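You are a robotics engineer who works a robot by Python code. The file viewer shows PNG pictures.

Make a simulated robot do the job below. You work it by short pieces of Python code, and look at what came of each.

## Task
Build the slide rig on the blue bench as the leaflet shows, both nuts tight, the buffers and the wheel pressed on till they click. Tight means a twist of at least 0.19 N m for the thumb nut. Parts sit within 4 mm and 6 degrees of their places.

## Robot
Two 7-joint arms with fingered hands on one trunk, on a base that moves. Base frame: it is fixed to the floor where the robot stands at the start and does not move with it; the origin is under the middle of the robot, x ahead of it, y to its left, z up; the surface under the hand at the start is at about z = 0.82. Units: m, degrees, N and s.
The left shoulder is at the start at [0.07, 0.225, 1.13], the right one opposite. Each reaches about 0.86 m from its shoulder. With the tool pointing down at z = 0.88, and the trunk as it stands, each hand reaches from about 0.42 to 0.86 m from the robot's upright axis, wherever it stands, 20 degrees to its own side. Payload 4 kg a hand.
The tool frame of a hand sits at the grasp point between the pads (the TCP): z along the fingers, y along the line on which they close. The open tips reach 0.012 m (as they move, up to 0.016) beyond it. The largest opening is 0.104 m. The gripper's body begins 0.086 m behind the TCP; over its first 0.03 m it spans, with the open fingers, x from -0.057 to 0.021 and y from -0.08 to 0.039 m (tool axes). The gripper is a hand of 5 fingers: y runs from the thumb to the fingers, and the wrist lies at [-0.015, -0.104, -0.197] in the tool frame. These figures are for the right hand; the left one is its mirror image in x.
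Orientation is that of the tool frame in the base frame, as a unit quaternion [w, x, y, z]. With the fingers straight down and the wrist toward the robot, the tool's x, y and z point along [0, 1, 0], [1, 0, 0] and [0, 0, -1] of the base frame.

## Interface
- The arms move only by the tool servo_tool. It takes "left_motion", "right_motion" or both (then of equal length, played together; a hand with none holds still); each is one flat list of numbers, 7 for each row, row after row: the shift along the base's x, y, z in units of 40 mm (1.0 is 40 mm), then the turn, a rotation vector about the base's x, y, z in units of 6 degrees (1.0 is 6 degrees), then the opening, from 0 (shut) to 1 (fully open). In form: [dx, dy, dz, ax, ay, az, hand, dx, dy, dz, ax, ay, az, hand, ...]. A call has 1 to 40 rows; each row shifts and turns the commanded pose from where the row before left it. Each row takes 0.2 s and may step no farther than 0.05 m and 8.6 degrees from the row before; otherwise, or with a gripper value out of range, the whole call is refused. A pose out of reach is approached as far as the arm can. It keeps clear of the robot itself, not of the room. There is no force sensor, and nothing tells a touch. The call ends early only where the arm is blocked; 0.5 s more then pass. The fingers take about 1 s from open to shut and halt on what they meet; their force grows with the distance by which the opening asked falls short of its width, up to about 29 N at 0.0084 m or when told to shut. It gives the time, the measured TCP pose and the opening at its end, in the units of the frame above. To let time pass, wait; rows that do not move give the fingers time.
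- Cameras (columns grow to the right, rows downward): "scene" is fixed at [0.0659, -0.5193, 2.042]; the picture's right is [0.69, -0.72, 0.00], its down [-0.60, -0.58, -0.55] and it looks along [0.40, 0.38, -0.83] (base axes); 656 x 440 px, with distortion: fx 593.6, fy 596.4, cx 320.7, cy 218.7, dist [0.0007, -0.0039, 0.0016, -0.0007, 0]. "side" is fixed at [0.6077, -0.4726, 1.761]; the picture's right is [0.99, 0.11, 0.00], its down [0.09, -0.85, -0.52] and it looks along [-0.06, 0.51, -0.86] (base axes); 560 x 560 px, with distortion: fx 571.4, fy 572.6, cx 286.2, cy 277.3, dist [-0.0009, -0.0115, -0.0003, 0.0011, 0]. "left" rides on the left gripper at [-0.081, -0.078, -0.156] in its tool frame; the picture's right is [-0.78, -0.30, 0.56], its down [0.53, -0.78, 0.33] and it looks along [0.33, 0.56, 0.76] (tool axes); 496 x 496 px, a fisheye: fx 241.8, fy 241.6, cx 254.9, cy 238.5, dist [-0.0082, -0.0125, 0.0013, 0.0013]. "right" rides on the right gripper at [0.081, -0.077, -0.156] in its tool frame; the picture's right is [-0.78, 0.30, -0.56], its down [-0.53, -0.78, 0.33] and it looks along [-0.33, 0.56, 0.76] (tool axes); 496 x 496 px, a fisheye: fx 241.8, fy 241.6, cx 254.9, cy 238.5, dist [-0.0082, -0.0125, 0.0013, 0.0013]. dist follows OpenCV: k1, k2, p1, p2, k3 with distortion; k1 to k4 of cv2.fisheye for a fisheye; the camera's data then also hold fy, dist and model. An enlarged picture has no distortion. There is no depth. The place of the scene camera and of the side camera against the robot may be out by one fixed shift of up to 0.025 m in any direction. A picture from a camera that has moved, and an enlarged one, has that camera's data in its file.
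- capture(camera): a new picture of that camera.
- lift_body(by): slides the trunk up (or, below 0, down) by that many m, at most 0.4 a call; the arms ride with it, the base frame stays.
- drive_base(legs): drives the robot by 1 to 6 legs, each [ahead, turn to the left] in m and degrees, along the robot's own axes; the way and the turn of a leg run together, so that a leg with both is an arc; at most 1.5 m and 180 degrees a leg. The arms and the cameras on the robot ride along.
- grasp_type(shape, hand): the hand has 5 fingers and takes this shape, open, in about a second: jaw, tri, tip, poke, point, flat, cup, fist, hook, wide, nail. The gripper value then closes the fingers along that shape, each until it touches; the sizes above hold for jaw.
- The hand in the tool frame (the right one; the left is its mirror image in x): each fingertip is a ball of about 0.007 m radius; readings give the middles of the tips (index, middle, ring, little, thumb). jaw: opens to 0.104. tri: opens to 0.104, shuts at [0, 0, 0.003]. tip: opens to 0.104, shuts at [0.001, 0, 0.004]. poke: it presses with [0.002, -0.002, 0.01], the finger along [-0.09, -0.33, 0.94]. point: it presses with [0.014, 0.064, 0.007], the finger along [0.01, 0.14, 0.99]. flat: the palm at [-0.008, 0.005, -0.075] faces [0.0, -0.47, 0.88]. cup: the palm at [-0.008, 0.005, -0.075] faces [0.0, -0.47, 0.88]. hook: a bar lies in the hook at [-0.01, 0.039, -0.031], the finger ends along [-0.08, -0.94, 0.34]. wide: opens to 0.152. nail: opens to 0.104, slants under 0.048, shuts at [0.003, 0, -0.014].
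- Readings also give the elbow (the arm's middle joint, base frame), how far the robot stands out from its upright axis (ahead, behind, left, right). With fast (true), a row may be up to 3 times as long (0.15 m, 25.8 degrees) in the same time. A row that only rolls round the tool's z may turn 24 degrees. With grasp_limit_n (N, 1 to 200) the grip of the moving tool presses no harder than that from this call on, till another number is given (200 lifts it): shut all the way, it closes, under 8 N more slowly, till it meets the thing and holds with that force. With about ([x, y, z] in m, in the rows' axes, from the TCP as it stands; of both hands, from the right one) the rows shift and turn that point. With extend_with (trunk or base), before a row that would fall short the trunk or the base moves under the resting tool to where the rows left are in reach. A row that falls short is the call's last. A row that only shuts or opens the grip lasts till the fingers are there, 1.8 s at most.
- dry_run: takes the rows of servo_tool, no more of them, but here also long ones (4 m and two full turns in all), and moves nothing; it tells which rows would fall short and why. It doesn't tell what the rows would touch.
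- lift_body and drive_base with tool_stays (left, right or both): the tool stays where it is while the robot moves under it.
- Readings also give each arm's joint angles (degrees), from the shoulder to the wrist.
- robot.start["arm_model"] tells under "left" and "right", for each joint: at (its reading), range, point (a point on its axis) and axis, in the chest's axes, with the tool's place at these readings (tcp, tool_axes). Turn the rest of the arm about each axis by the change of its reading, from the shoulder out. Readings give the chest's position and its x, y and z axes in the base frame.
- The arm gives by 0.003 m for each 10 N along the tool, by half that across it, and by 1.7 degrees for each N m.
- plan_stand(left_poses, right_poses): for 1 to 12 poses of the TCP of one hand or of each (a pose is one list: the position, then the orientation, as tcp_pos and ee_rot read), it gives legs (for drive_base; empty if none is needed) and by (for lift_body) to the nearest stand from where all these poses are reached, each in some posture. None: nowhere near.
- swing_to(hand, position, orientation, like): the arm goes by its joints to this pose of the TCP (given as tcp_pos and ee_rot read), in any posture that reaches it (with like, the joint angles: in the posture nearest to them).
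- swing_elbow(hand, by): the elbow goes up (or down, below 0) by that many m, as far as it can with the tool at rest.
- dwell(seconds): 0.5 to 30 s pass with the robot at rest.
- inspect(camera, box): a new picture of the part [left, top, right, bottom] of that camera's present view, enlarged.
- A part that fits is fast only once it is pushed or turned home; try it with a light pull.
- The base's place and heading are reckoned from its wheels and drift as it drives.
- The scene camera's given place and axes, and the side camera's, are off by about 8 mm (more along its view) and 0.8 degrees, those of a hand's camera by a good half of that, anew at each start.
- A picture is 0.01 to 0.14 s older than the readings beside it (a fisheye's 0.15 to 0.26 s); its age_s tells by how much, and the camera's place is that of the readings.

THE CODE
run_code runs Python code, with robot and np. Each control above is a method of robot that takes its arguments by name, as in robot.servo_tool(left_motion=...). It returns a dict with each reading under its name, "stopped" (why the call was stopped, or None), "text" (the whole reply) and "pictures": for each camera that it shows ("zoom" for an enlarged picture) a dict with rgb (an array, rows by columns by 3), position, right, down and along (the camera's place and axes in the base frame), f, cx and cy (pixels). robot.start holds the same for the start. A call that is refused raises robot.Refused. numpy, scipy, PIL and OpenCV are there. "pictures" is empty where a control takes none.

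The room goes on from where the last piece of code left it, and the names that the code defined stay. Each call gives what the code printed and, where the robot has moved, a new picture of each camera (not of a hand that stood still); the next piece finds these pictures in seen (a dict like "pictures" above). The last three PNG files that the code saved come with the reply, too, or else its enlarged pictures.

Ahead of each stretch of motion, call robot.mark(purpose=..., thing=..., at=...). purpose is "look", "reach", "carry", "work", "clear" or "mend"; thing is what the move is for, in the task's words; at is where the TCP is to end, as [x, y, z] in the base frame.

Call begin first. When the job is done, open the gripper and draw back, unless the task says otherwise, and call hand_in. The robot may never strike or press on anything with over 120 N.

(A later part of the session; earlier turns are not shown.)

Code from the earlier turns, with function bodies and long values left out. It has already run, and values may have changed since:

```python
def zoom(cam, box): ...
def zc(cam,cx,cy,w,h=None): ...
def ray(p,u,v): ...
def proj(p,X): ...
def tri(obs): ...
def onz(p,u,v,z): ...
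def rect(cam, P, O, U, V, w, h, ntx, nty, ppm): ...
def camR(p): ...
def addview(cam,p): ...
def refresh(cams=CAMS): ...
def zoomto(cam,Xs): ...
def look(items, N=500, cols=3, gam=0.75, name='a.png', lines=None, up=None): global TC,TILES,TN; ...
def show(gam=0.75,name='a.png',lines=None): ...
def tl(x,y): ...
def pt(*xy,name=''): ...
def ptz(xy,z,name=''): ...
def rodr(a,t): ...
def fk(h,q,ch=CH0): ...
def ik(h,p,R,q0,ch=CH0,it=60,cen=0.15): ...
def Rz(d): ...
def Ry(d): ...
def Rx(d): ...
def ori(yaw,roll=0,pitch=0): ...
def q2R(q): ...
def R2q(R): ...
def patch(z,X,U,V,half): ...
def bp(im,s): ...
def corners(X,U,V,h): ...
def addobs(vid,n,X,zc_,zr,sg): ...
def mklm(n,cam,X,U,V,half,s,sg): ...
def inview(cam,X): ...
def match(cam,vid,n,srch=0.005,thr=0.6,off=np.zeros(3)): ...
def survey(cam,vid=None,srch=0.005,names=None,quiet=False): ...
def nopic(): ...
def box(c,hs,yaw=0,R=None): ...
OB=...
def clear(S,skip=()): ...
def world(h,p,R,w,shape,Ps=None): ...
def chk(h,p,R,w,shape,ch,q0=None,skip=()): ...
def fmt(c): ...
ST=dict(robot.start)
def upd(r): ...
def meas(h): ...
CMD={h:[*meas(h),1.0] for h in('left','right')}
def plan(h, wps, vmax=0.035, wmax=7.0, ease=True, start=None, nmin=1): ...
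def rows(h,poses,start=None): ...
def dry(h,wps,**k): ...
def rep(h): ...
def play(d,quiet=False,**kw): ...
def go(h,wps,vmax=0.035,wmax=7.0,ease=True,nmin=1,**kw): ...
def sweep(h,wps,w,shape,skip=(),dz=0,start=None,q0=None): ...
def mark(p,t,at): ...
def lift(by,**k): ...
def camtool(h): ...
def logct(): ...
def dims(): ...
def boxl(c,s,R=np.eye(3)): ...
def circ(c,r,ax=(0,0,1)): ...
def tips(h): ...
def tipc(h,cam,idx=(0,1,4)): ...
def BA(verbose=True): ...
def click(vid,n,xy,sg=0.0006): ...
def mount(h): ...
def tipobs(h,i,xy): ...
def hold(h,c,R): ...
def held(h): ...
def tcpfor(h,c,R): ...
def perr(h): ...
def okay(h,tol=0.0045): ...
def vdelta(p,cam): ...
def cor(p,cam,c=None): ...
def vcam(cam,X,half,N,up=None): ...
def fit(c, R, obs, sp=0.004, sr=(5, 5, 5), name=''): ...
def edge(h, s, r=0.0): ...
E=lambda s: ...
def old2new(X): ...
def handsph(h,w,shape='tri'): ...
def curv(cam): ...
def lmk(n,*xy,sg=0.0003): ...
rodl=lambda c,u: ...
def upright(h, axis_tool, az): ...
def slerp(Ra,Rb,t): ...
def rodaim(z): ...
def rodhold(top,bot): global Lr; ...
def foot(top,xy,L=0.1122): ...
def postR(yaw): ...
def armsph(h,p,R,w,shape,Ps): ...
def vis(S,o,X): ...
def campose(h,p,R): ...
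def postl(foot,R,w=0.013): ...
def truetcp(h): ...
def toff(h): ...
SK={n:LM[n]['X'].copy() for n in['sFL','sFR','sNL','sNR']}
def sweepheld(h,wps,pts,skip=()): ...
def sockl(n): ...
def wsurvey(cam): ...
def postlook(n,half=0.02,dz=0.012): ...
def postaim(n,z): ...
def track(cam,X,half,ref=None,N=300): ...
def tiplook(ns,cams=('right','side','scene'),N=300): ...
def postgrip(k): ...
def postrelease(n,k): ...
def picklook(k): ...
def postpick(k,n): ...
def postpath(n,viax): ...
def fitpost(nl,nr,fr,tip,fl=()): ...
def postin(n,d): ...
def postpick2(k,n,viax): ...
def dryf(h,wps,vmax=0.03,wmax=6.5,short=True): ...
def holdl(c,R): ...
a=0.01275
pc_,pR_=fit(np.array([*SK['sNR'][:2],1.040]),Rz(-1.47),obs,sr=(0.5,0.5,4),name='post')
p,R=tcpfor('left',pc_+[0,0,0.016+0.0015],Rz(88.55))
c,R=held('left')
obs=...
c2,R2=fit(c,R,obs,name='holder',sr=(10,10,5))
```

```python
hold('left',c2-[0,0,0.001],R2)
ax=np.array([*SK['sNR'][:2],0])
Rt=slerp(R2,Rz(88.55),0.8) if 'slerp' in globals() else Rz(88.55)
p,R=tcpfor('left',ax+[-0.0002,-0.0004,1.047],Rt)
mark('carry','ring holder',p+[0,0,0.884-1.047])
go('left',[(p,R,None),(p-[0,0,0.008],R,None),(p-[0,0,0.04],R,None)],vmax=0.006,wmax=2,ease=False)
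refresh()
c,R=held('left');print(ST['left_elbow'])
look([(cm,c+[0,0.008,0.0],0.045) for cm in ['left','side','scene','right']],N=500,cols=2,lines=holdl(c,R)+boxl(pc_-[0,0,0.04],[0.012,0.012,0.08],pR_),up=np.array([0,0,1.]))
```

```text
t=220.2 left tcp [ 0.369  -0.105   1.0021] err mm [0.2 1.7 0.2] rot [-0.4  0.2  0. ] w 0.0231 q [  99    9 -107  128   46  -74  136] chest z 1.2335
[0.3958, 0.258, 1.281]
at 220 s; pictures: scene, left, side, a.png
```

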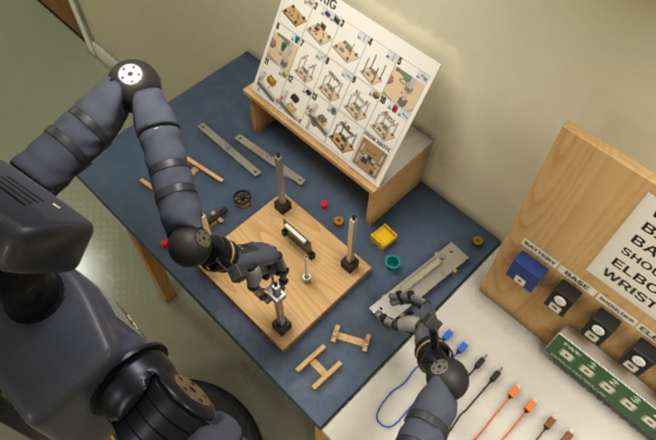

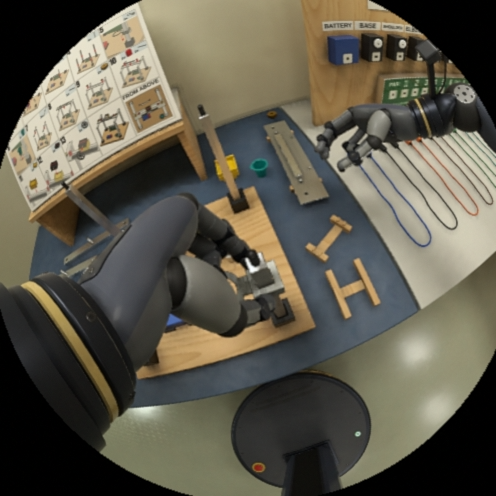

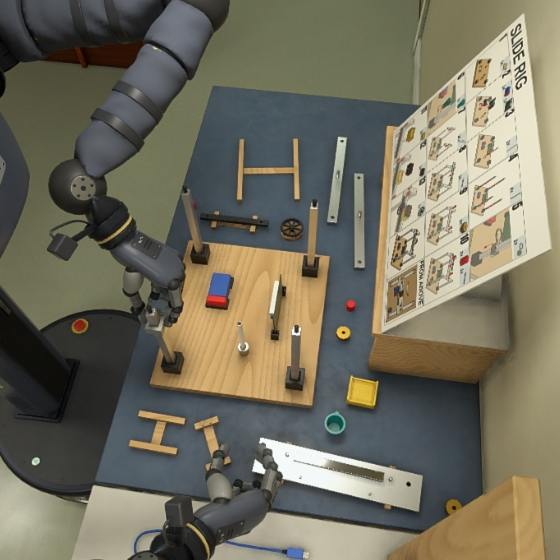

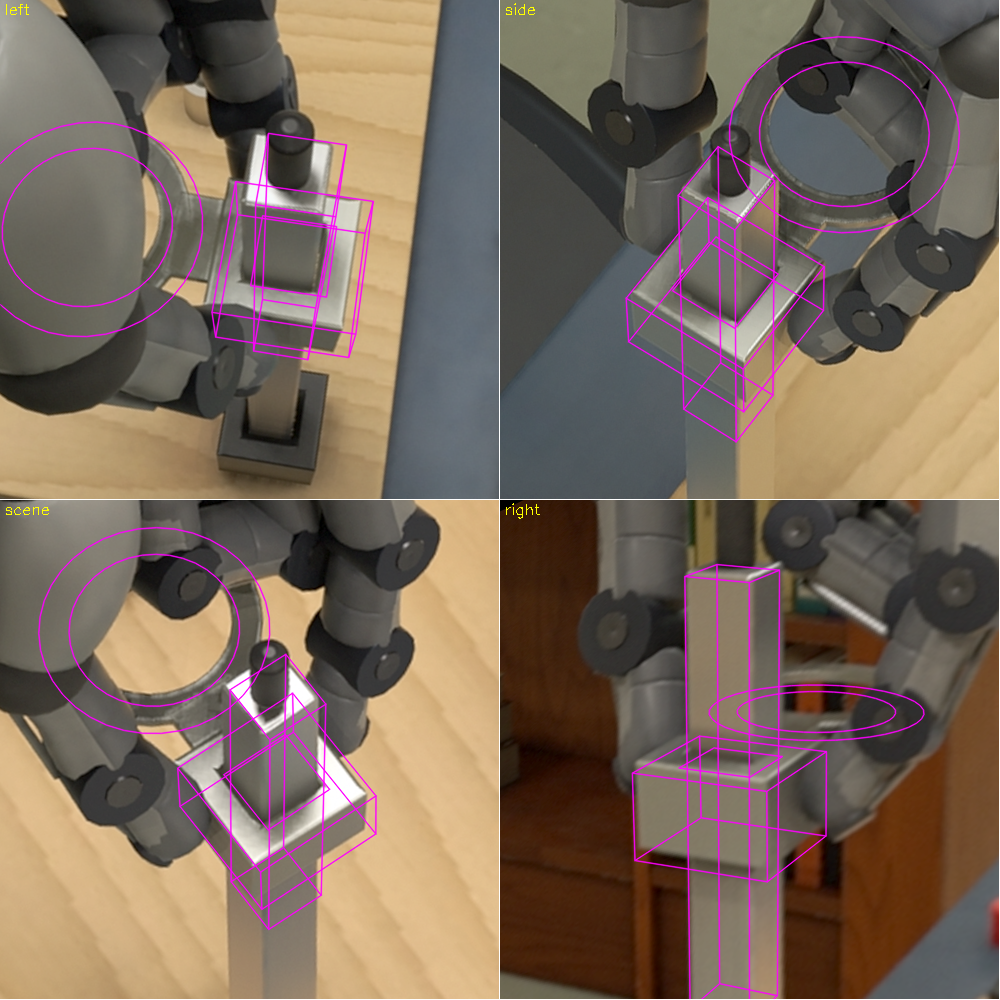

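```python
p=CMD['left'][0].copy();R=CMD['left'][1]
q=np.array(ST['left_joint angles']);ch=np.array(ST['chest position'])
for dz in np.arange(0,0.13,0.02):
    q,err,m,Ps=ik('left',p-[0,0,dz],R,q,ch,it=20,cen=0.0)
    S=world('left',p-[0,0,dz],R,0.025,'tip',Ps)
    print(round(dz,2),q.round(0),Ps[3].round(3),clear(S,('psNR','sNR')),clear(S,[k for k in OB if k!='psNR']),clear(S,[k for k in OB if k!='psNL']))
print(dryf('left',[(p-[0,0,0.125],R,None)]))
```

```text
0.0 [  99.    9. -107.  127.   46.  -74.  136.] [0.396 0.256 1.28 ] (0.10014926959111965, 'rod', 8) (0.004061216752211803, 'psNR', 10) (0.11668437857191881, 'psNL', 23)
0.02 [  97.    8. -110.  127.   43.  -74.  138.] [0.398 0.253 1.266] (0.0884613249443264, 'rod', 8) (0.004061216752211803, 'psNR', 10) (0.10832967201977874, 'psNL', 30)
0.04 [  94.    8. -112.  126.   39.  -74.  138.] [0.399 0.25  1.252] (0.07863935934984481, 'rod', 2) (0.004061216752211803, 'psNR', 10) (0.0921055294161708, 'psNL', 30)
0.06 [  92.    7. -114.  124.   36.  -73.  139.] [0.4   0.248 1.237] (0.07149765535067858, 'rod', 2) (0.004061216752211803, 'psNR', 10) (0.07600456058652155, 'psNL', 31)
0.08 [  90.    7. -116.  123.   33.  -73.  140.] [0.4   0.246 1.222] (0.05923320905083361, 'psNL', 31) (0.004061216752211803, 'psNR', 10) (0.05923320905083361, 'psNL', 31)
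0.1 [  87.    6. -118.  121.   29.  -72.  141.] [0.399 0.244 1.207] (0.04294000380546115, 'psNL', 31) (0.004061216752211803, 'psNR', 10) (0.04294000380546115, 'psNL', 31)
0.12 [  85.    6. -120.  119.   27.  -71.  141.] [0.397 0.242 1.193] (0.027478862066615248, 'psNL', 31) (0.004061216752211803, 'psNR', 10) (0.027478862066615248, 'psNL', 31)
6 every row is in reach
True
at 220 s; pictures: scene, side
```

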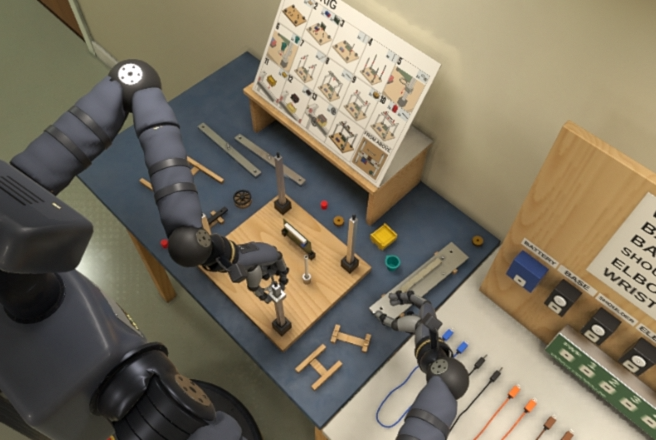

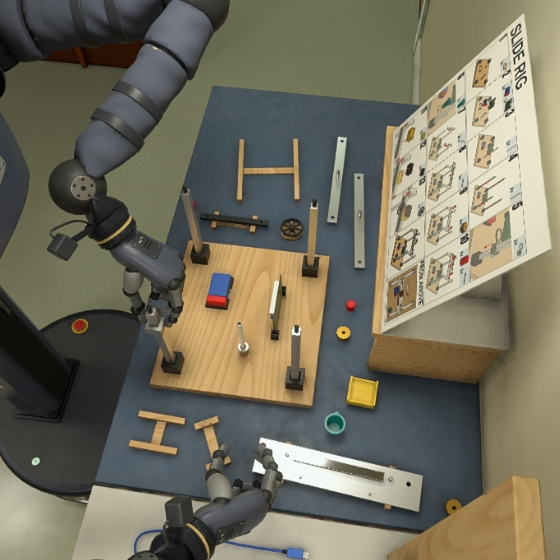

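```python
go('left',[(p+[0,-0.0007,-0.09],R,None)],vmax=0.011)
refresh()
c,R_=held('left');print(ST['left_elbow'],c)
q,err,m,Ps=ik('left',CMD['left'][0],R,np.array(ST['left_joint angles']),np.array(ST['chest position']),it=5,cen=0.0)
S=world('left',CMD['left'][0],R,0.025,'tip',Ps);print(clear(S,('psNR','sNR')))
look([(cm,c+[0,0.008,-0.02],0.045) for cm in ['left','side','scene','right']],N=500,cols=2,lines=holdl(c,R_)+boxl(pc_-[0,0,0.08],[0.012,0.012,0.16],pR_),up=np.array([0,0,1.]))
```

```text
t=222.7 left tcp [ 0.3692 -0.1083  0.9138] err mm [ 0.4 -0.9  1.9] rot [-0.4  0.2  0. ] w 0.0219 q [  84    9 -112  122   30  -76  135] chest z 1.2286
[0.397, 0.2597, 1.1868] [ 0.3674 -0.115   0.917 ]
(0.03899012877739895, 'psNL', 31)
at 223 s; pictures: scene, left, side, a.png
```

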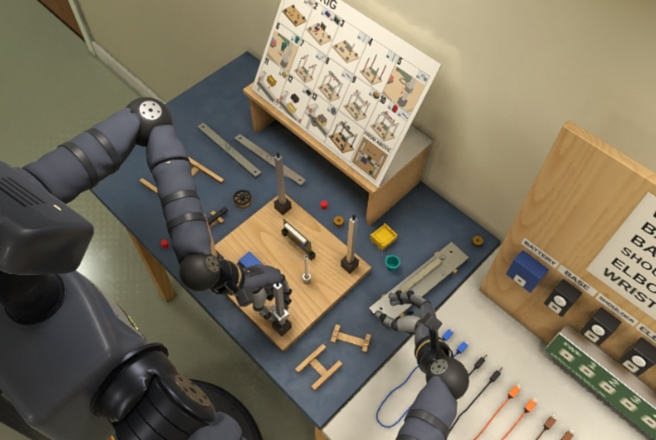

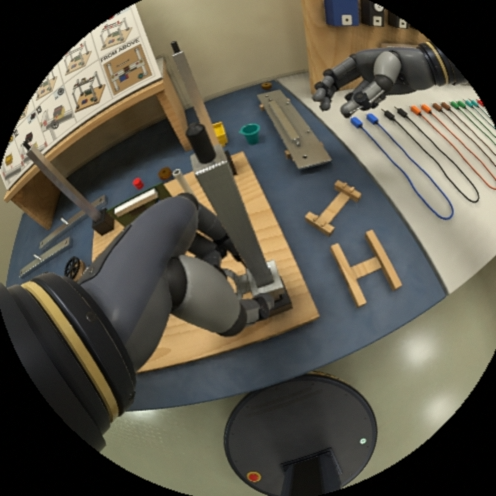

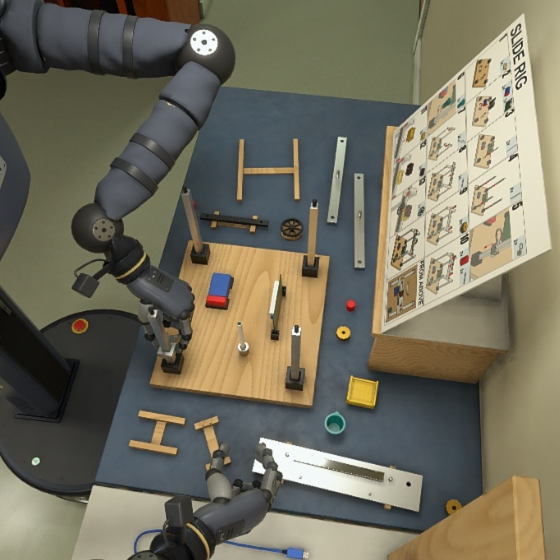

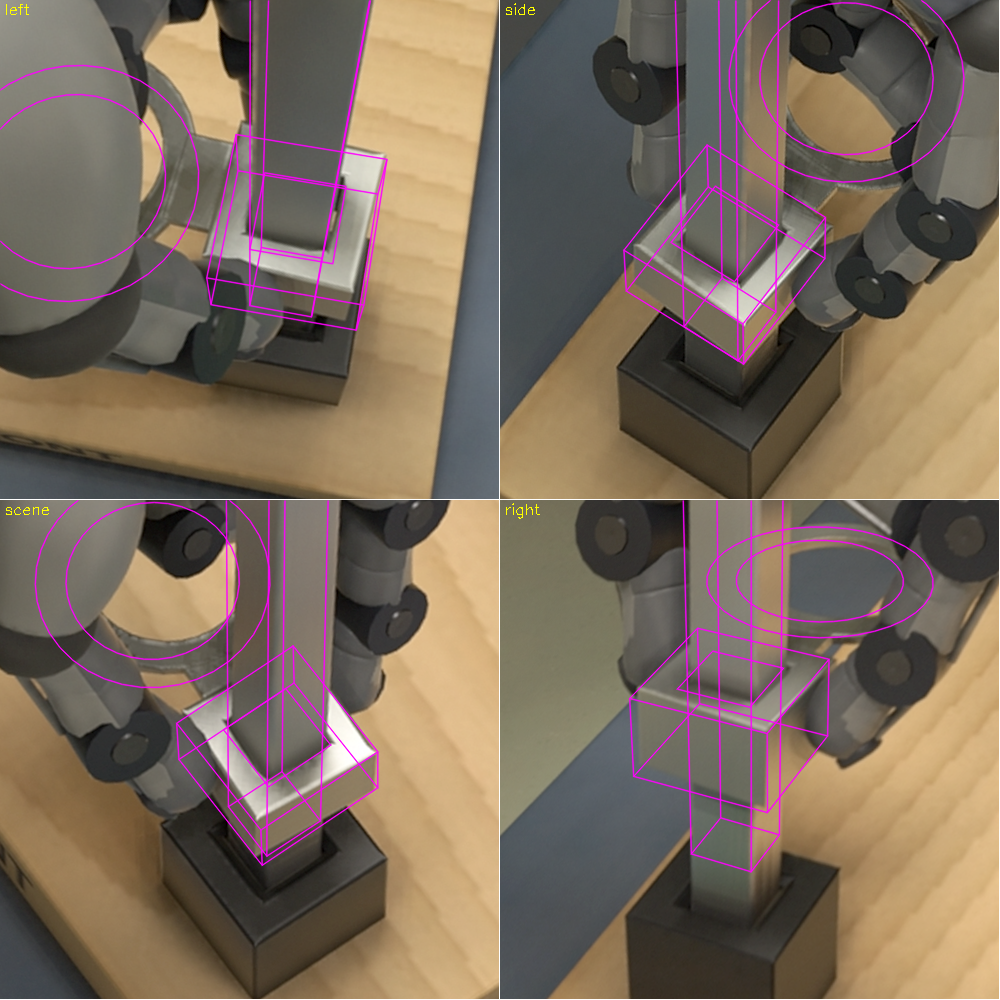

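```python
p=CMD['left'][0].copy()
go('left',[(p+[0,0.0003,-0.0335],R,None)],vmax=0.008)
refresh()
c,R_=held('left');print(ST['left_elbow'],c)
look([(cm,c+[0,0.008,-0.01],0.045) for cm in ['left','side','scene','right']],N=500,cols=2,up=np.array([0,0,1.]))
```

```text
t=224.2 left tcp [ 0.3687 -0.1067  0.8804] err mm [-0.1  0.4  2. ] rot [-0.4 -0.2  0. ] w 0.0228 q [  77   10 -113  120   24  -75  133] chest z 1.2283
[0.3861, 0.2623, 1.1471] [ 0.3674 -0.1147  0.8835]
at 224 s; pictures: scene, left, side, a.png
```

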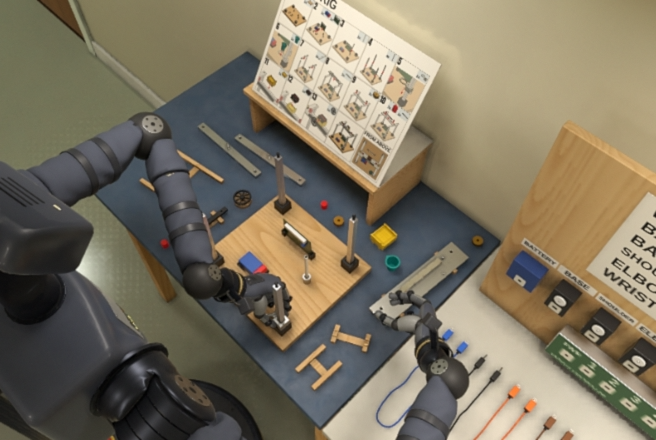

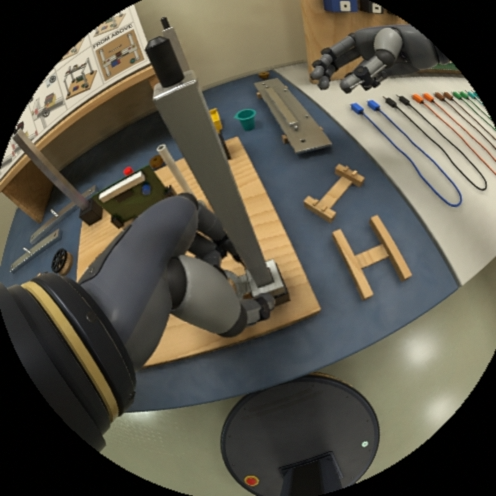

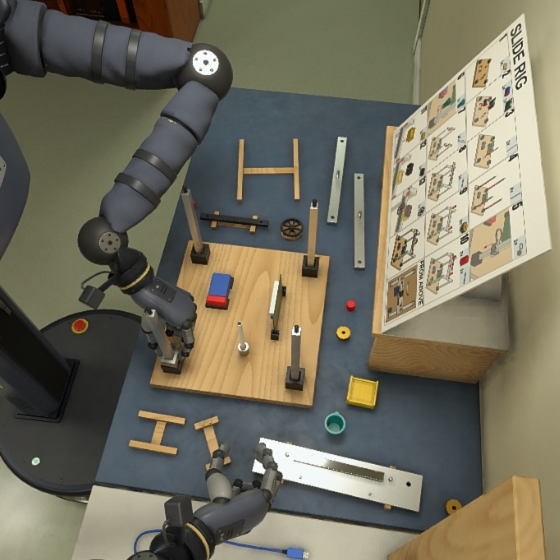

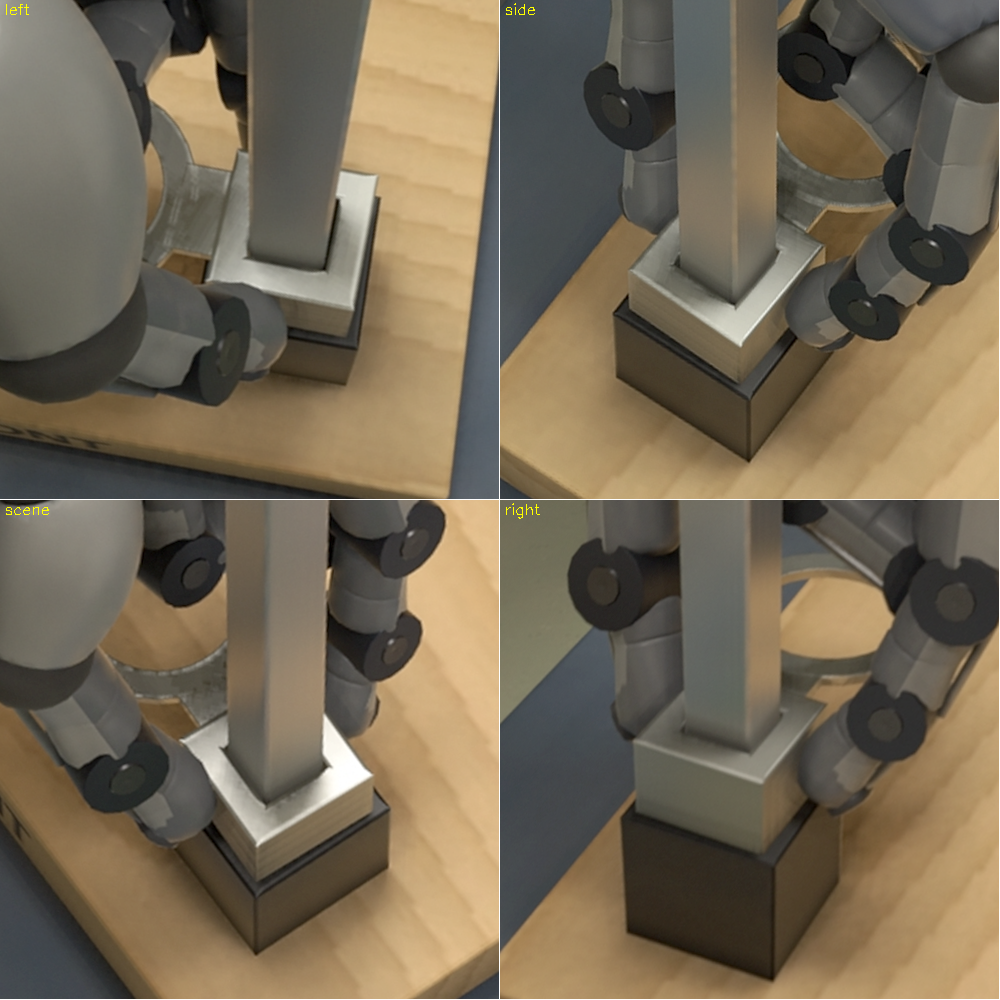

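```python
q,err,m,Ps=ik('left',CMD['left'][0],R,np.array(ST['left_joint angles']),np.array(ST['chest position']),it=5,cen=0.0)
S=world('left',CMD['left'][0],R,0.025,'tip',Ps);print(clear(S,('psNR','sNR')))
cu=np.array([0.655,-0.178,0.84])
look([(cm,cu,0.035) for cm in ['left','side','scene','right']],N=600,cols=2,up=np.array([0,0,1.]))
```

```text
(0.011948700927769548, 'psNL', 31)
at 224 s; pictures: a.png
```

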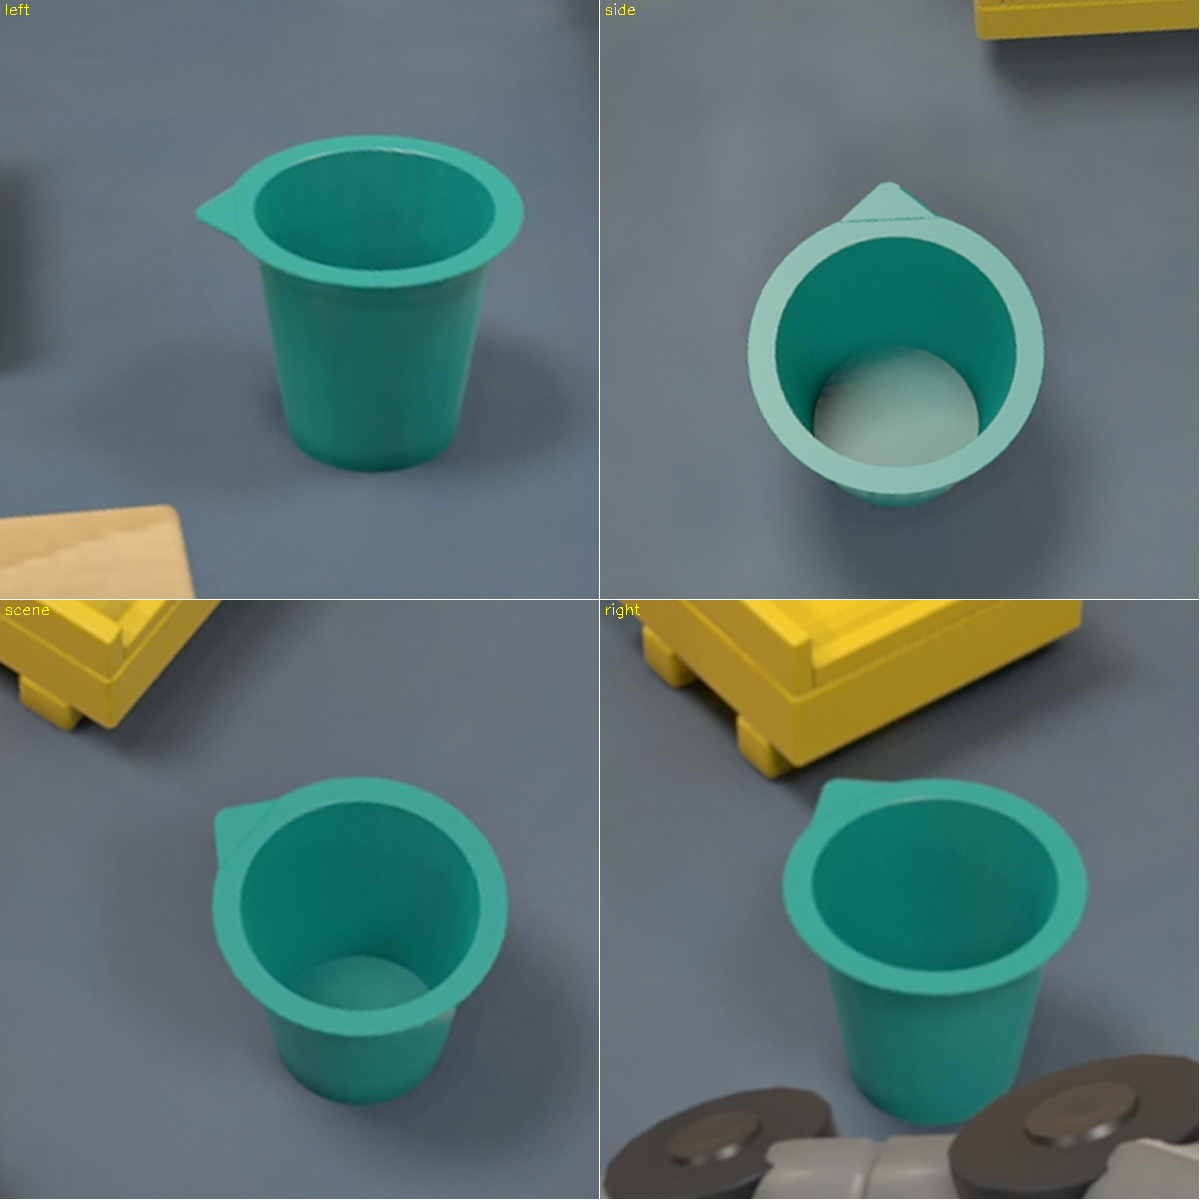

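```python
cuc=pt((896.5,354.5),(360.5,906),(935,884),(375,209),name='flange')
cus=pt((889,181),(218,810),(826,780),(196,213),name='spout')
cyaw=np.degrees(np.arctan2(*(cus-cuc)[[1,0]]));print(cyaw,np.linalg.norm(cus-cuc))
def cupl(c,R): return circ(c,0.0172,R[:,2])+circ(c,0.014,R[:,2])+circ(c-R[:,2]*CH,0.0105,R[:,2])+[[c+R@[0.0162,0.0055,0],c+R@[0.0222,0,0],c+R@[0.0162,-0.0055,0]]]
CH=cuc[2]-0.821
show(lines=cupl(cuc,Rz(cyaw)))
OB['plate']=box([0.665,-0.254,0.83],[0.131,0.027,0.014],-6.6)
OB['carr']=box([0.70,-0.127,0.833],[0.024,0.024,0.014],0)
ringc=np.array([*SK['sNR'][:2],0.884])+Rz(88.53)@[0.038,0,0];print(ringc)
ch=np.array(ST['chest position']);qR=np.array(ST['right_joint angles']);print(qR)
for ps in [30,45,55,130]:
  for roll in [0,10,20]:
    for pitch in [0,-15,15]:
        Ra=ori(ps,roll,pitch);Rb=Rz(178.53-cyaw)@Ra
        A=chk('right',cuc-[0,0,0.005],Ra,0.045,'tip',ch,q0=qR,skip=('bench',));B=chk('right',ringc+[0,0,0.011],Rb,0.045,'tip',ch,q0=A['q'],skip=('sNR',))
        print(ps,roll,pitch,'A',round(A['err'],3),round(A['mg']),round(A['cl'][0],3),A['cl'][1:],'B',round(B['err'],3),round(B['mg']),round(B['cl'][0],3),B['cl'][1:],B['q'].round(0))
```

```text
flange [ 0.6526 -0.1873  0.8516] err [0.8 0.6 0.8 1.3]
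spout [ 0.6551 -0.1667  0.8519] err [0.8 0.5 1.  1. ]
83.09425645232055 0.020789309549799295
[ 0.3686 -0.0759  0.884 ]
[ 20.4  62.3 -29.1  91.3 115.6 -48.1  17.6]
30 0 0 A 0.0 58 0.01 ('carr', 1) B 0.0 34 -0.009 ('psNR', 17) [ 56.  40. -73. 110.  97. -75. -64.]
30 0 -15 A 0.0 62 0.009 ('plate', 11) B 0.0 37 -0.01 ('psNR', 16) [ 47.  41. -63. 102. 109. -78. -77.]
30 0 15 A 0.0 50 -0.017 ('psFR', 27) B 0.0 29 -0.011 ('psNR', 24) [ 65.  37. -83. 115.  85. -76. -50.]
30 10 0 A 0.0 56 0.01 ('carr', 0) B 0.0 34 0.005 ('psNR', 10) [ 60.  36. -77. 102. 103. -81. -61.]
30 10 -15 A 0.0 61 0.009 ('plate', 11) B 0.0 32 0.004 ('psNR', 10) [ 51.  37. -67.  96. 112. -83. -71.]
30 10 15 A 0.0 49 0.006 ('carr', 1) B 0.0 34 0.007 ('psNR', 10) [ 69.  31. -87. 107.  94. -81. -51.]
30 20 0 A 0.0 54 0.01 ('carr', 0) B 0.0 29 0.005 ('psNR', 10) [ 64.  31. -82.  94. 109. -86. -60.]
30 20 -15 A 0.0 57 0.008 ('plate', 11) B 0.0 28 0.002 ('psNR', 10) [ 55.  33. -71.  89. 116. -87. -67.]
30 20 15 A 0.0 38 0.007 ('carr', 1) B 0.0 30 0.007 ('psNR', 10) [ 73.  26. -92.  98. 103. -85. -52.]
45 0 0 A 0.0 56 0.005 ('carr', 1) B 0.0 34 -0.001 ('psNR', 17) [ 61.  37. -78. 105. 102. -81. -77.]
45 0 -15 A 0.0 58 0.004 ('plate', 11) B 0.0 29 -0.002 ('psNR', 16) [ 55.  36. -71.  95. 114. -86. -88.]
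45 0 15 A 0.0 49 -0.001 ('carr', 1) B 0.0 31 -0.005 ('psNR', 24) [ 68.  34. -86. 113.  90. -79. -64.]
45 10 0 A 0.0 52 0.006 ('carr', 0) B 0.0 30 0.013 ('psNR', 10) [ 67.  31. -84.  98. 108. -85. -74.]
45 10 -15 A 0.0 54 0.003 ('plate', 11) B 0.0 26 0.011 ('psNR', 10) [ 60.  32. -78.  89. 117. -89. -83.]
45 10 15 A 0.0 41 -0.001 ('carr', 1) B 0.0 32 0.013 ('psNR', 13) [ 73.  28. -92. 105.  97. -83. -63.]
45 20 0 A 0.0 42 0.006 ('carr', 0) B 0.0 26 0.012 ('psNR', 10) [ 71.  26. -90.  90. 113. -89. -71.]
45 20 -15 A 0.0 51 0.003 ('plate', 11) B 0.0 22 -0.0 ('psFR', 26) [ 64.  28. -84.  83. 122. -93. -78.]
45 20 15 A 0.0 15 -0.0 ('carr', 1) B 0.0 27 0.015 ('psNR', 10) [ 77.  22. -97.  97. 105. -88. -63.]
55 0 0 A 0.0 53 0.004 ('plate', 10) B 0.0 31 0.005 ('psNR', 17) [ 65.  34. -83. 102. 106. -84. -86.]
55 0 -15 A 0.0 54 0.002 ('plate', 11) B 0.0 25 0.003 ('psNR', 16) [ 61.  33. -79.  91. 118. -90. -96.]
55 0 15 A 0.0 47 -0.002 ('carr', 1) B 0.0 32 -0.001 ('psNR', 24) [ 70.  33. -89. 112.  92. -81. -74.]
55 10 0 A 0.0 47 0.005 ('plate', 10) B 0.0 27 0.018 ('psNR', 10) [ 71.  28. -90.  96. 110. -88. -82.]
55 10 -15 A 0.0 51 0.001 ('plate', 11) B 0.0 23 0.008 ('psFR', 26) [ 66.  28. -86.  86. 121. -92. -90.]
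55 10 15 A 0.0 34 -0.002 ('carr', 1) B 0.0 30 0.016 ('psNR', 27) [ 76.  26. -95. 105.  99. -85. -71.]
55 20 0 A 0.0 27 0.005 ('plate', 10) B 0.0 23 0.017 ('psNR', 10) [ 75.  22. -96.  89. 115. -92. -79.]
55 20 -15 A 0.0 39 0.001 ('plate', 11) B 0.0 19 0.001 ('psFR', 26) [ 70.  23. -92.  79. 125. -96. -86.]
55 20 15 A 0.014 5 -0.002 ('carr', 1) B 0.0 26 0.02 ('psNR', 10) [  79.   19. -101.   97.  105.  -89.  -70.]
130 0 0 A 0.121 0 0.01 ('plate', 10) B 0.296 0 -0.014 ('pcb', 29) [  58.  -23. -122.    2.   92. -115. -172.]
130 0 -15 A 0.095 0 0.007 ('plate', 11) B 0.267 0 -0.011 ('psNR', 34) [  59.  -23. -131.    2.  102. -115. -172.]
130 0 15 A 0.006 5 0.008 ('board', 1) B 0.0 26 -0.005 ('psNR', 16) [  86.   21. -108.  111.   95.  -89. -136.]
130 10 0 A 0.078 15 0.01 ('plate', 10) B 0.0 19 0.004 ('psNR', 0) [  91.    6. -117.   99.  107.  -96. -133.]
130 10 -15 A 0.122 15 0.007 ('plate', 11) B 0.0 12 0.006 ('psNR', 0) [  92.   -3. -125.   84.  121. -103. -141.]
130 10 15 A 0.038 7 0.008 ('board', 1) B 0.0 25 0.003 ('psNR', 0) [  90.   15. -113.  112.   93.  -90. -126.]
130 20 0 A 0.111 15 0.01 ('plate', 10) B 0.0 18 0.004 ('psNR', 0) [  93.    1. -120.   99.  106.  -97. -125.]
130 20 -15 A 0.145 13 0.008 ('plate', 11) B 0.0 12 0.006 ('psNL', 26) [  92.   -7. -127.   83.  120. -103. -133.]
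130 20 15 A 0.073 13 0.006 ('carr', 8) B 0.0 23 0.001 ('psNR', 0) [  92.    7. -117.  112.   91.  -92. -117.]
at 224 s; pictures: a.png
```

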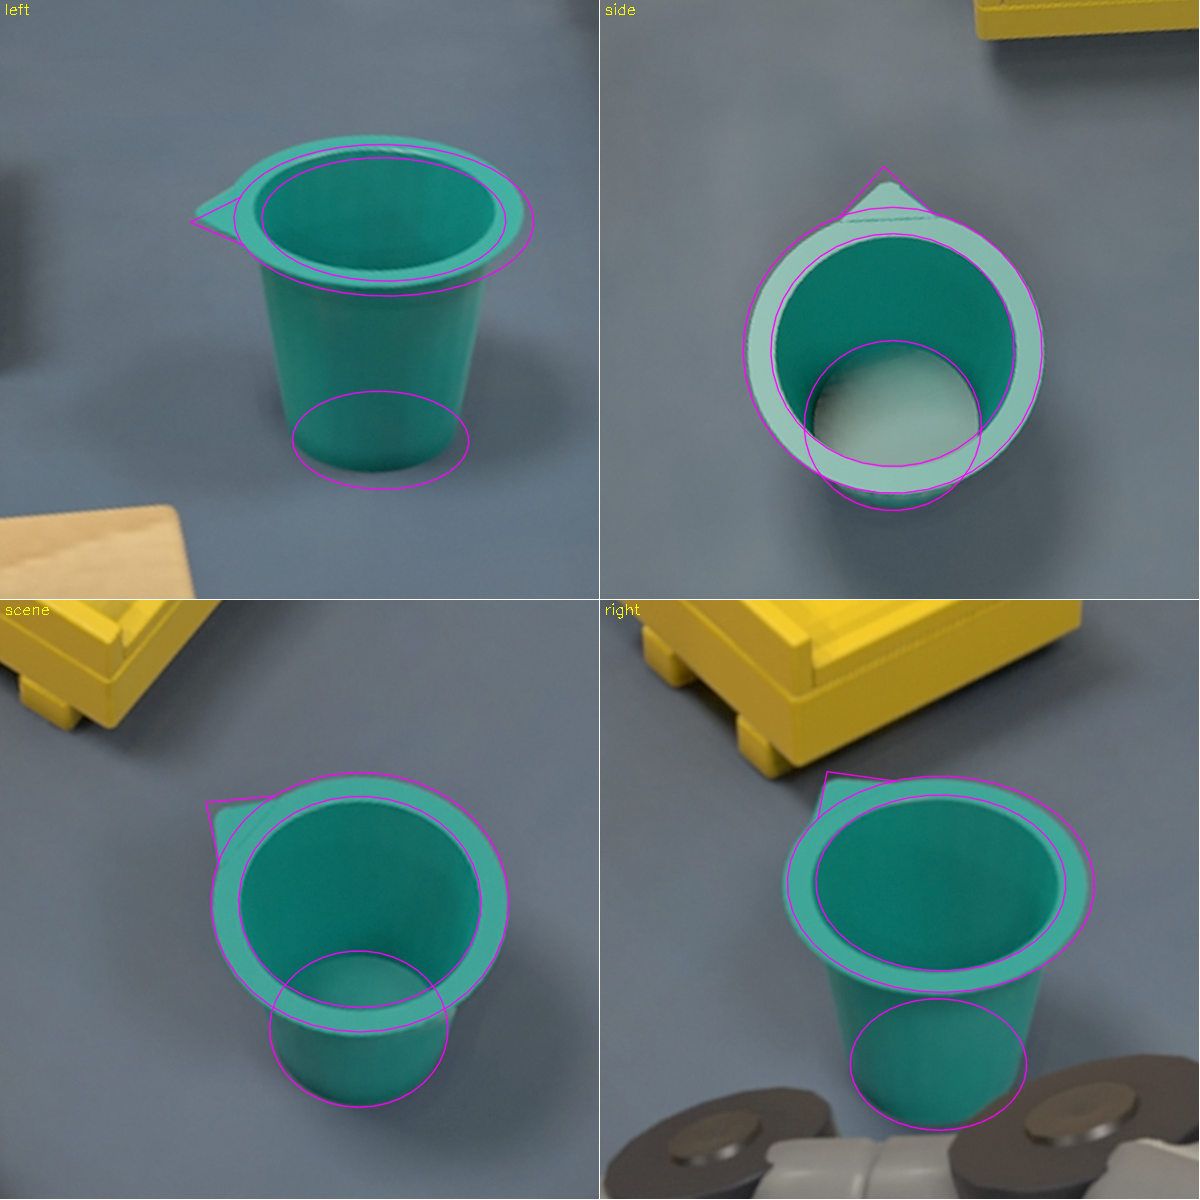

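```python
p=CMD['left'][0].copy();R=CMD['left'][1]
up=[(p+[0,0.003,0.02],R,0.52),(p+[-0.003,0.02,0.10],R,0.52),(p+[0.0,0.05,0.215],R,0.52)]
sweep('left',up,0.054,'tip',skip=('sNR',));print(dryf('left',up))
mark('clear','ring holder',up[-1][0])
go('left',[(None,None,0.52)],quiet=True)
go('left',up[:2],vmax=0.025)
refresh()
hf=np.array([*SK['sNR'][:2],0.884])
look([(cm,hf+[0,0.018,-0.005],0.045) for cm in ['left','side','scene','right']],N=500,cols=2,up=np.array([0,0,1.]),lines=holdl(hf,Rz(88.53)))
```

```text
sweep left clear (0.0166, 'psNL', 31, 0) margin 9 err 0.0 q [ 97.  22. -85. 135.  60. -86. 121.]
9 every row is in reach
True
t=227.6 left tcp [ 0.3645 -0.086   0.9793] err mm [-1.3  1.1  0.9] rot [-0.3  0.1  0.1] w 0.0532 q [  87   14 -103  130   39  -81  130] chest z 1.2286
at 228 s; pictures: scene, left, side, a.png
```

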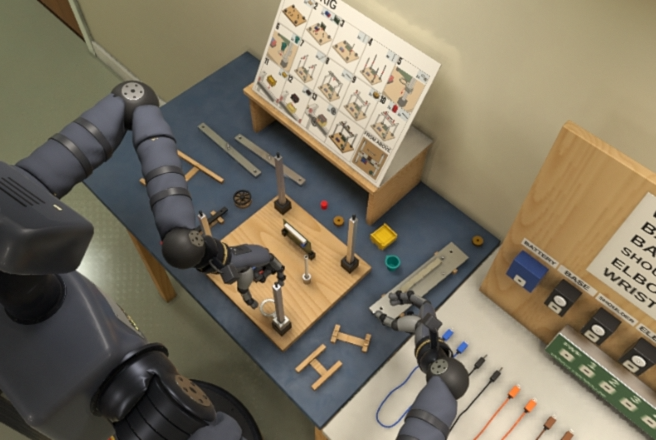

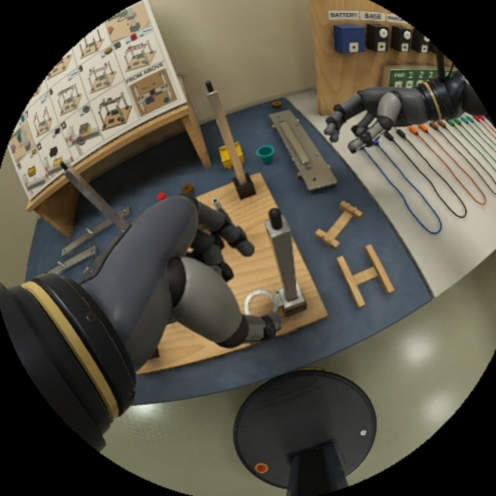

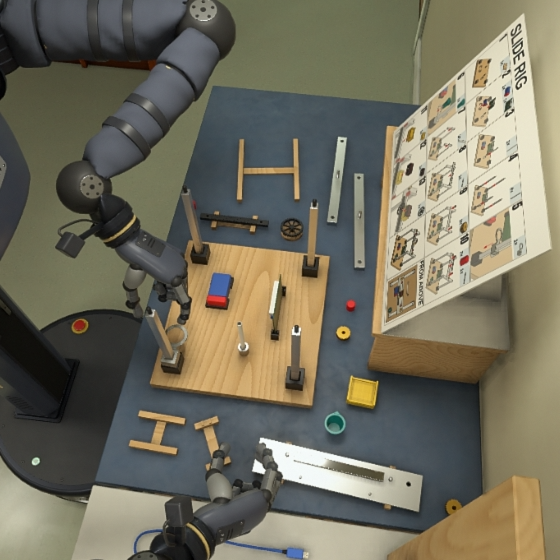

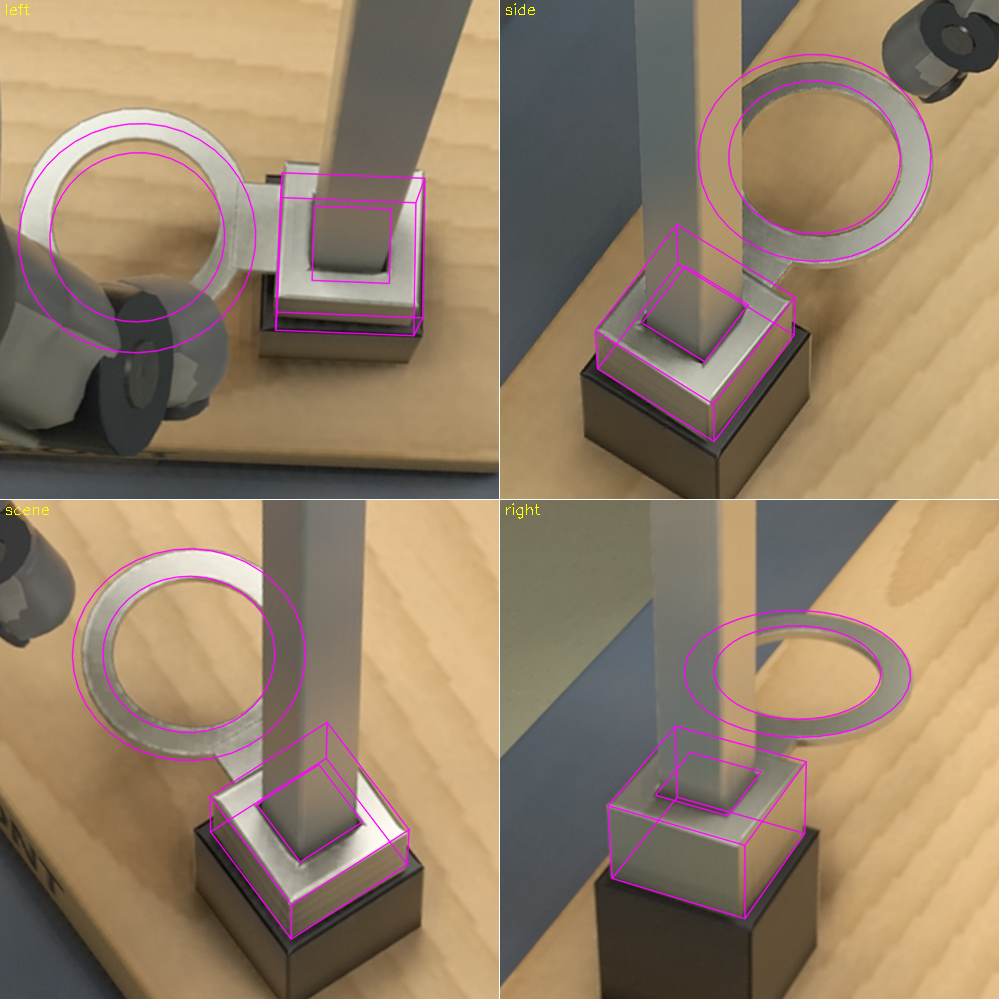

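```python
OB['hold']=box([0.3682,-0.095,0.881],[0.021,0.04,0.004],-1.47)
pl=CMD['left'][0].copy();Rl=CMD['left'][1]
wl=[(pl+[0.01,0.03,0.11],Rl,0.52),([0.46,0.10,1.115],ori(-1.5,-15),None),([0.56,0.28,1.07],ori(-1.5,-5),None),([0.595,0.345,0.97],ori(-1.5,0),None)]
sweep('left',wl,0.054,'tip');print(dryf('left',wl))
Rc=ori(42,12);pcg=cuc-[0,0,0.0055]+0.004*(-Rc[:,2]*[1,1,0]);print(pcg)
wr=[([0.59,-0.235,0.93],slerp(CMD['right'][1],Rc,0.6),0.6),(pcg+[0,0,0.04],Rc,0.46)]
sweep('right',wr,0.08,'tip');sweep('right',wr+[(pcg,Rc,0.46)],0.048,'tip');print(dryf('right',wr+[(pcg,Rc,0.46)]))
```

```text
sweep left clear (0.0276, 'psNR', 0, 0) margin 9 err 0.0 q [ 71.  65. -77.  99.  60. -57.  39.]
23 every row is in reach
True
[ 0.6531 -0.188   0.8461]
sweep right clear (0.0296, 'carr', 0, 7) margin 49 err 0.0 q [ 54.  31. -46.  63.  78. -64. -25.]
sweep right clear (0.0057, 'carr', 0, 8) margin 49 err 0.0 q [ 51.  29. -47.  58.  79. -61. -29.]
14 every row is in reach
True
at 228 s; pictures: scene, side
```

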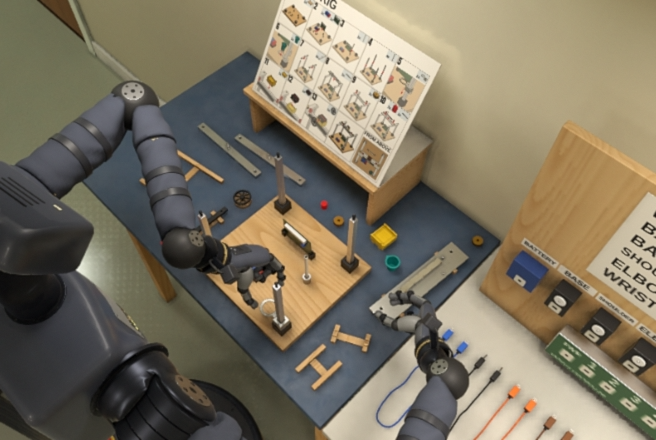

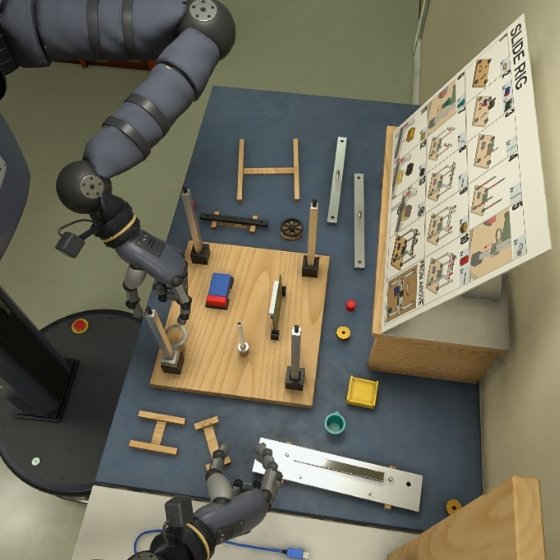

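```python
mark('reach','cup',pcg)
upd(robot.grasp_type(shape='tip',hand='right'));CMD['right'][2]=1.0
A=plan('left',wl,0.035);B=plan('right',wr,0.025,6.0)
play({'left':A,'right':B})
robot.dwell(seconds=0.5);refresh()
tp=tips('right')[[0,4]];print(tp,(tp.mean(0)-cuc).round(4));toff('right')
look([(cm,cuc+[0,0,0.012],0.05) for cm in ['right','side','scene']],N=500,lines=cupl(cuc,Rz(cyaw))+tipc('right','right',(0,4)))
```

```text
t=233.1 left tcp [0.5942 0.3461 0.9701] err mm [-0.8  1.1  0.1] rot [-0.2 -0.1 -0.1] w 0.0532 q [  89   65 -100   99   63  -50   43] chest z 1.2314
t=233.1 right tcp [ 0.6524 -0.1863  0.8879] err mm [-0.7  1.7  1.8] rot [ 0.  -0.1 -0. ] w 0.0476 q [ 55  32 -50  62  81 -63 -24] chest z 1.2314
[[ 0.6749 -0.1654  0.8839]
 [ 0.6283 -0.2072  0.8848]] [-0.001   0.0011  0.0327]
right true-cmd [0.6 0.9 2.4] read-cmd [-0.7  1.7  1.8]
at 234 s; pictures: scene, right, left, side, a.png
```

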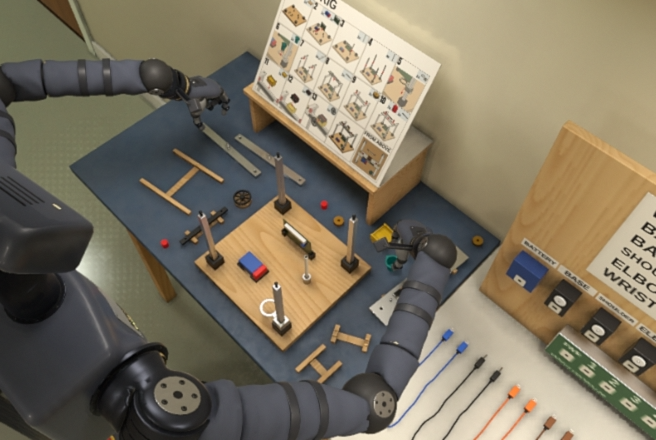

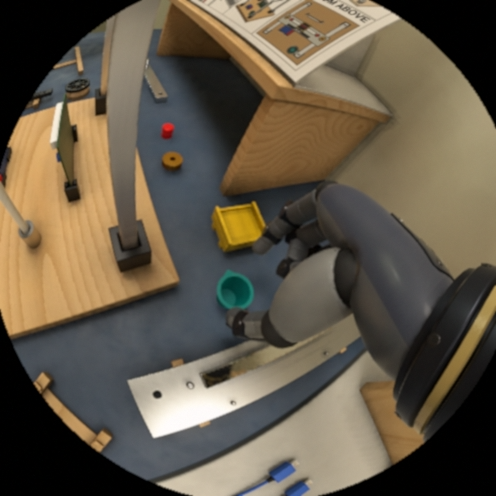

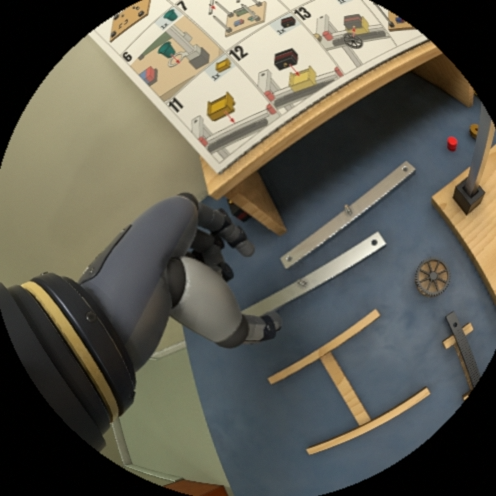

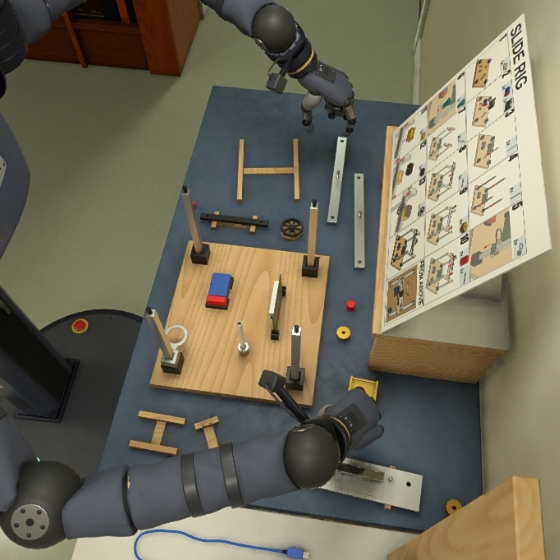

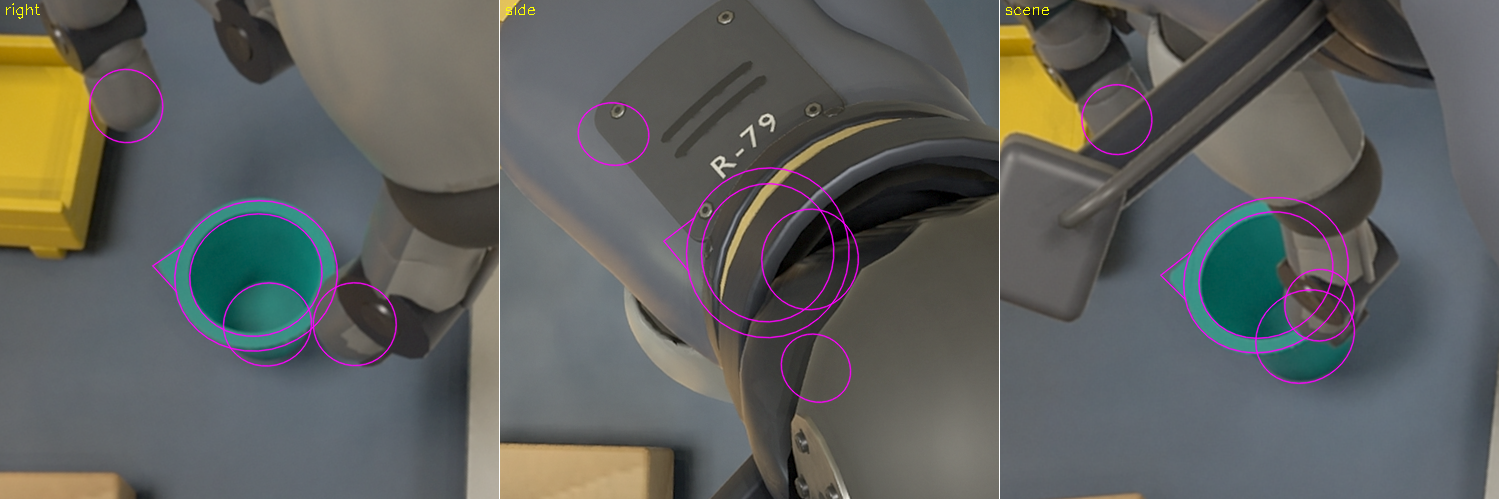

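```python
pcg2=pcg+[0.0004,-0.0008,-0.0012]
go('right',[(pcg2,Rc,0.46)],vmax=0.011)
robot.dwell(seconds=0.5);refresh(['right','scene']);okay('right')
tp=tips('right')[[0,4]];print(((tp-cuc)@Rz(42)*1000).round(1));toff('right')
look([(cm,cuc+[0,0,0.0],0.042) for cm in ['right','scene']],N=600,lines=cupl(cuc,Rz(cyaw))+tipc('right','right',(0,4)))
```

```text
t=235.0 right tcp [ 0.6526 -0.1875  0.846 ] err mm [-0.9  1.3  1.1] rot [ 0.  -0.1 -0. ] w 0.0476 q [ 52  29 -49  57  81 -59 -30] chest z 1.2314
[[ 30.6   0.4  -9.7]
 [-32.    0.4  -8.7]]
right true-cmd [0.2 1.3 1.9] read-cmd [-0.9  1.3  1.1]
at 236 s; pictures: scene, right, side, a.png
```

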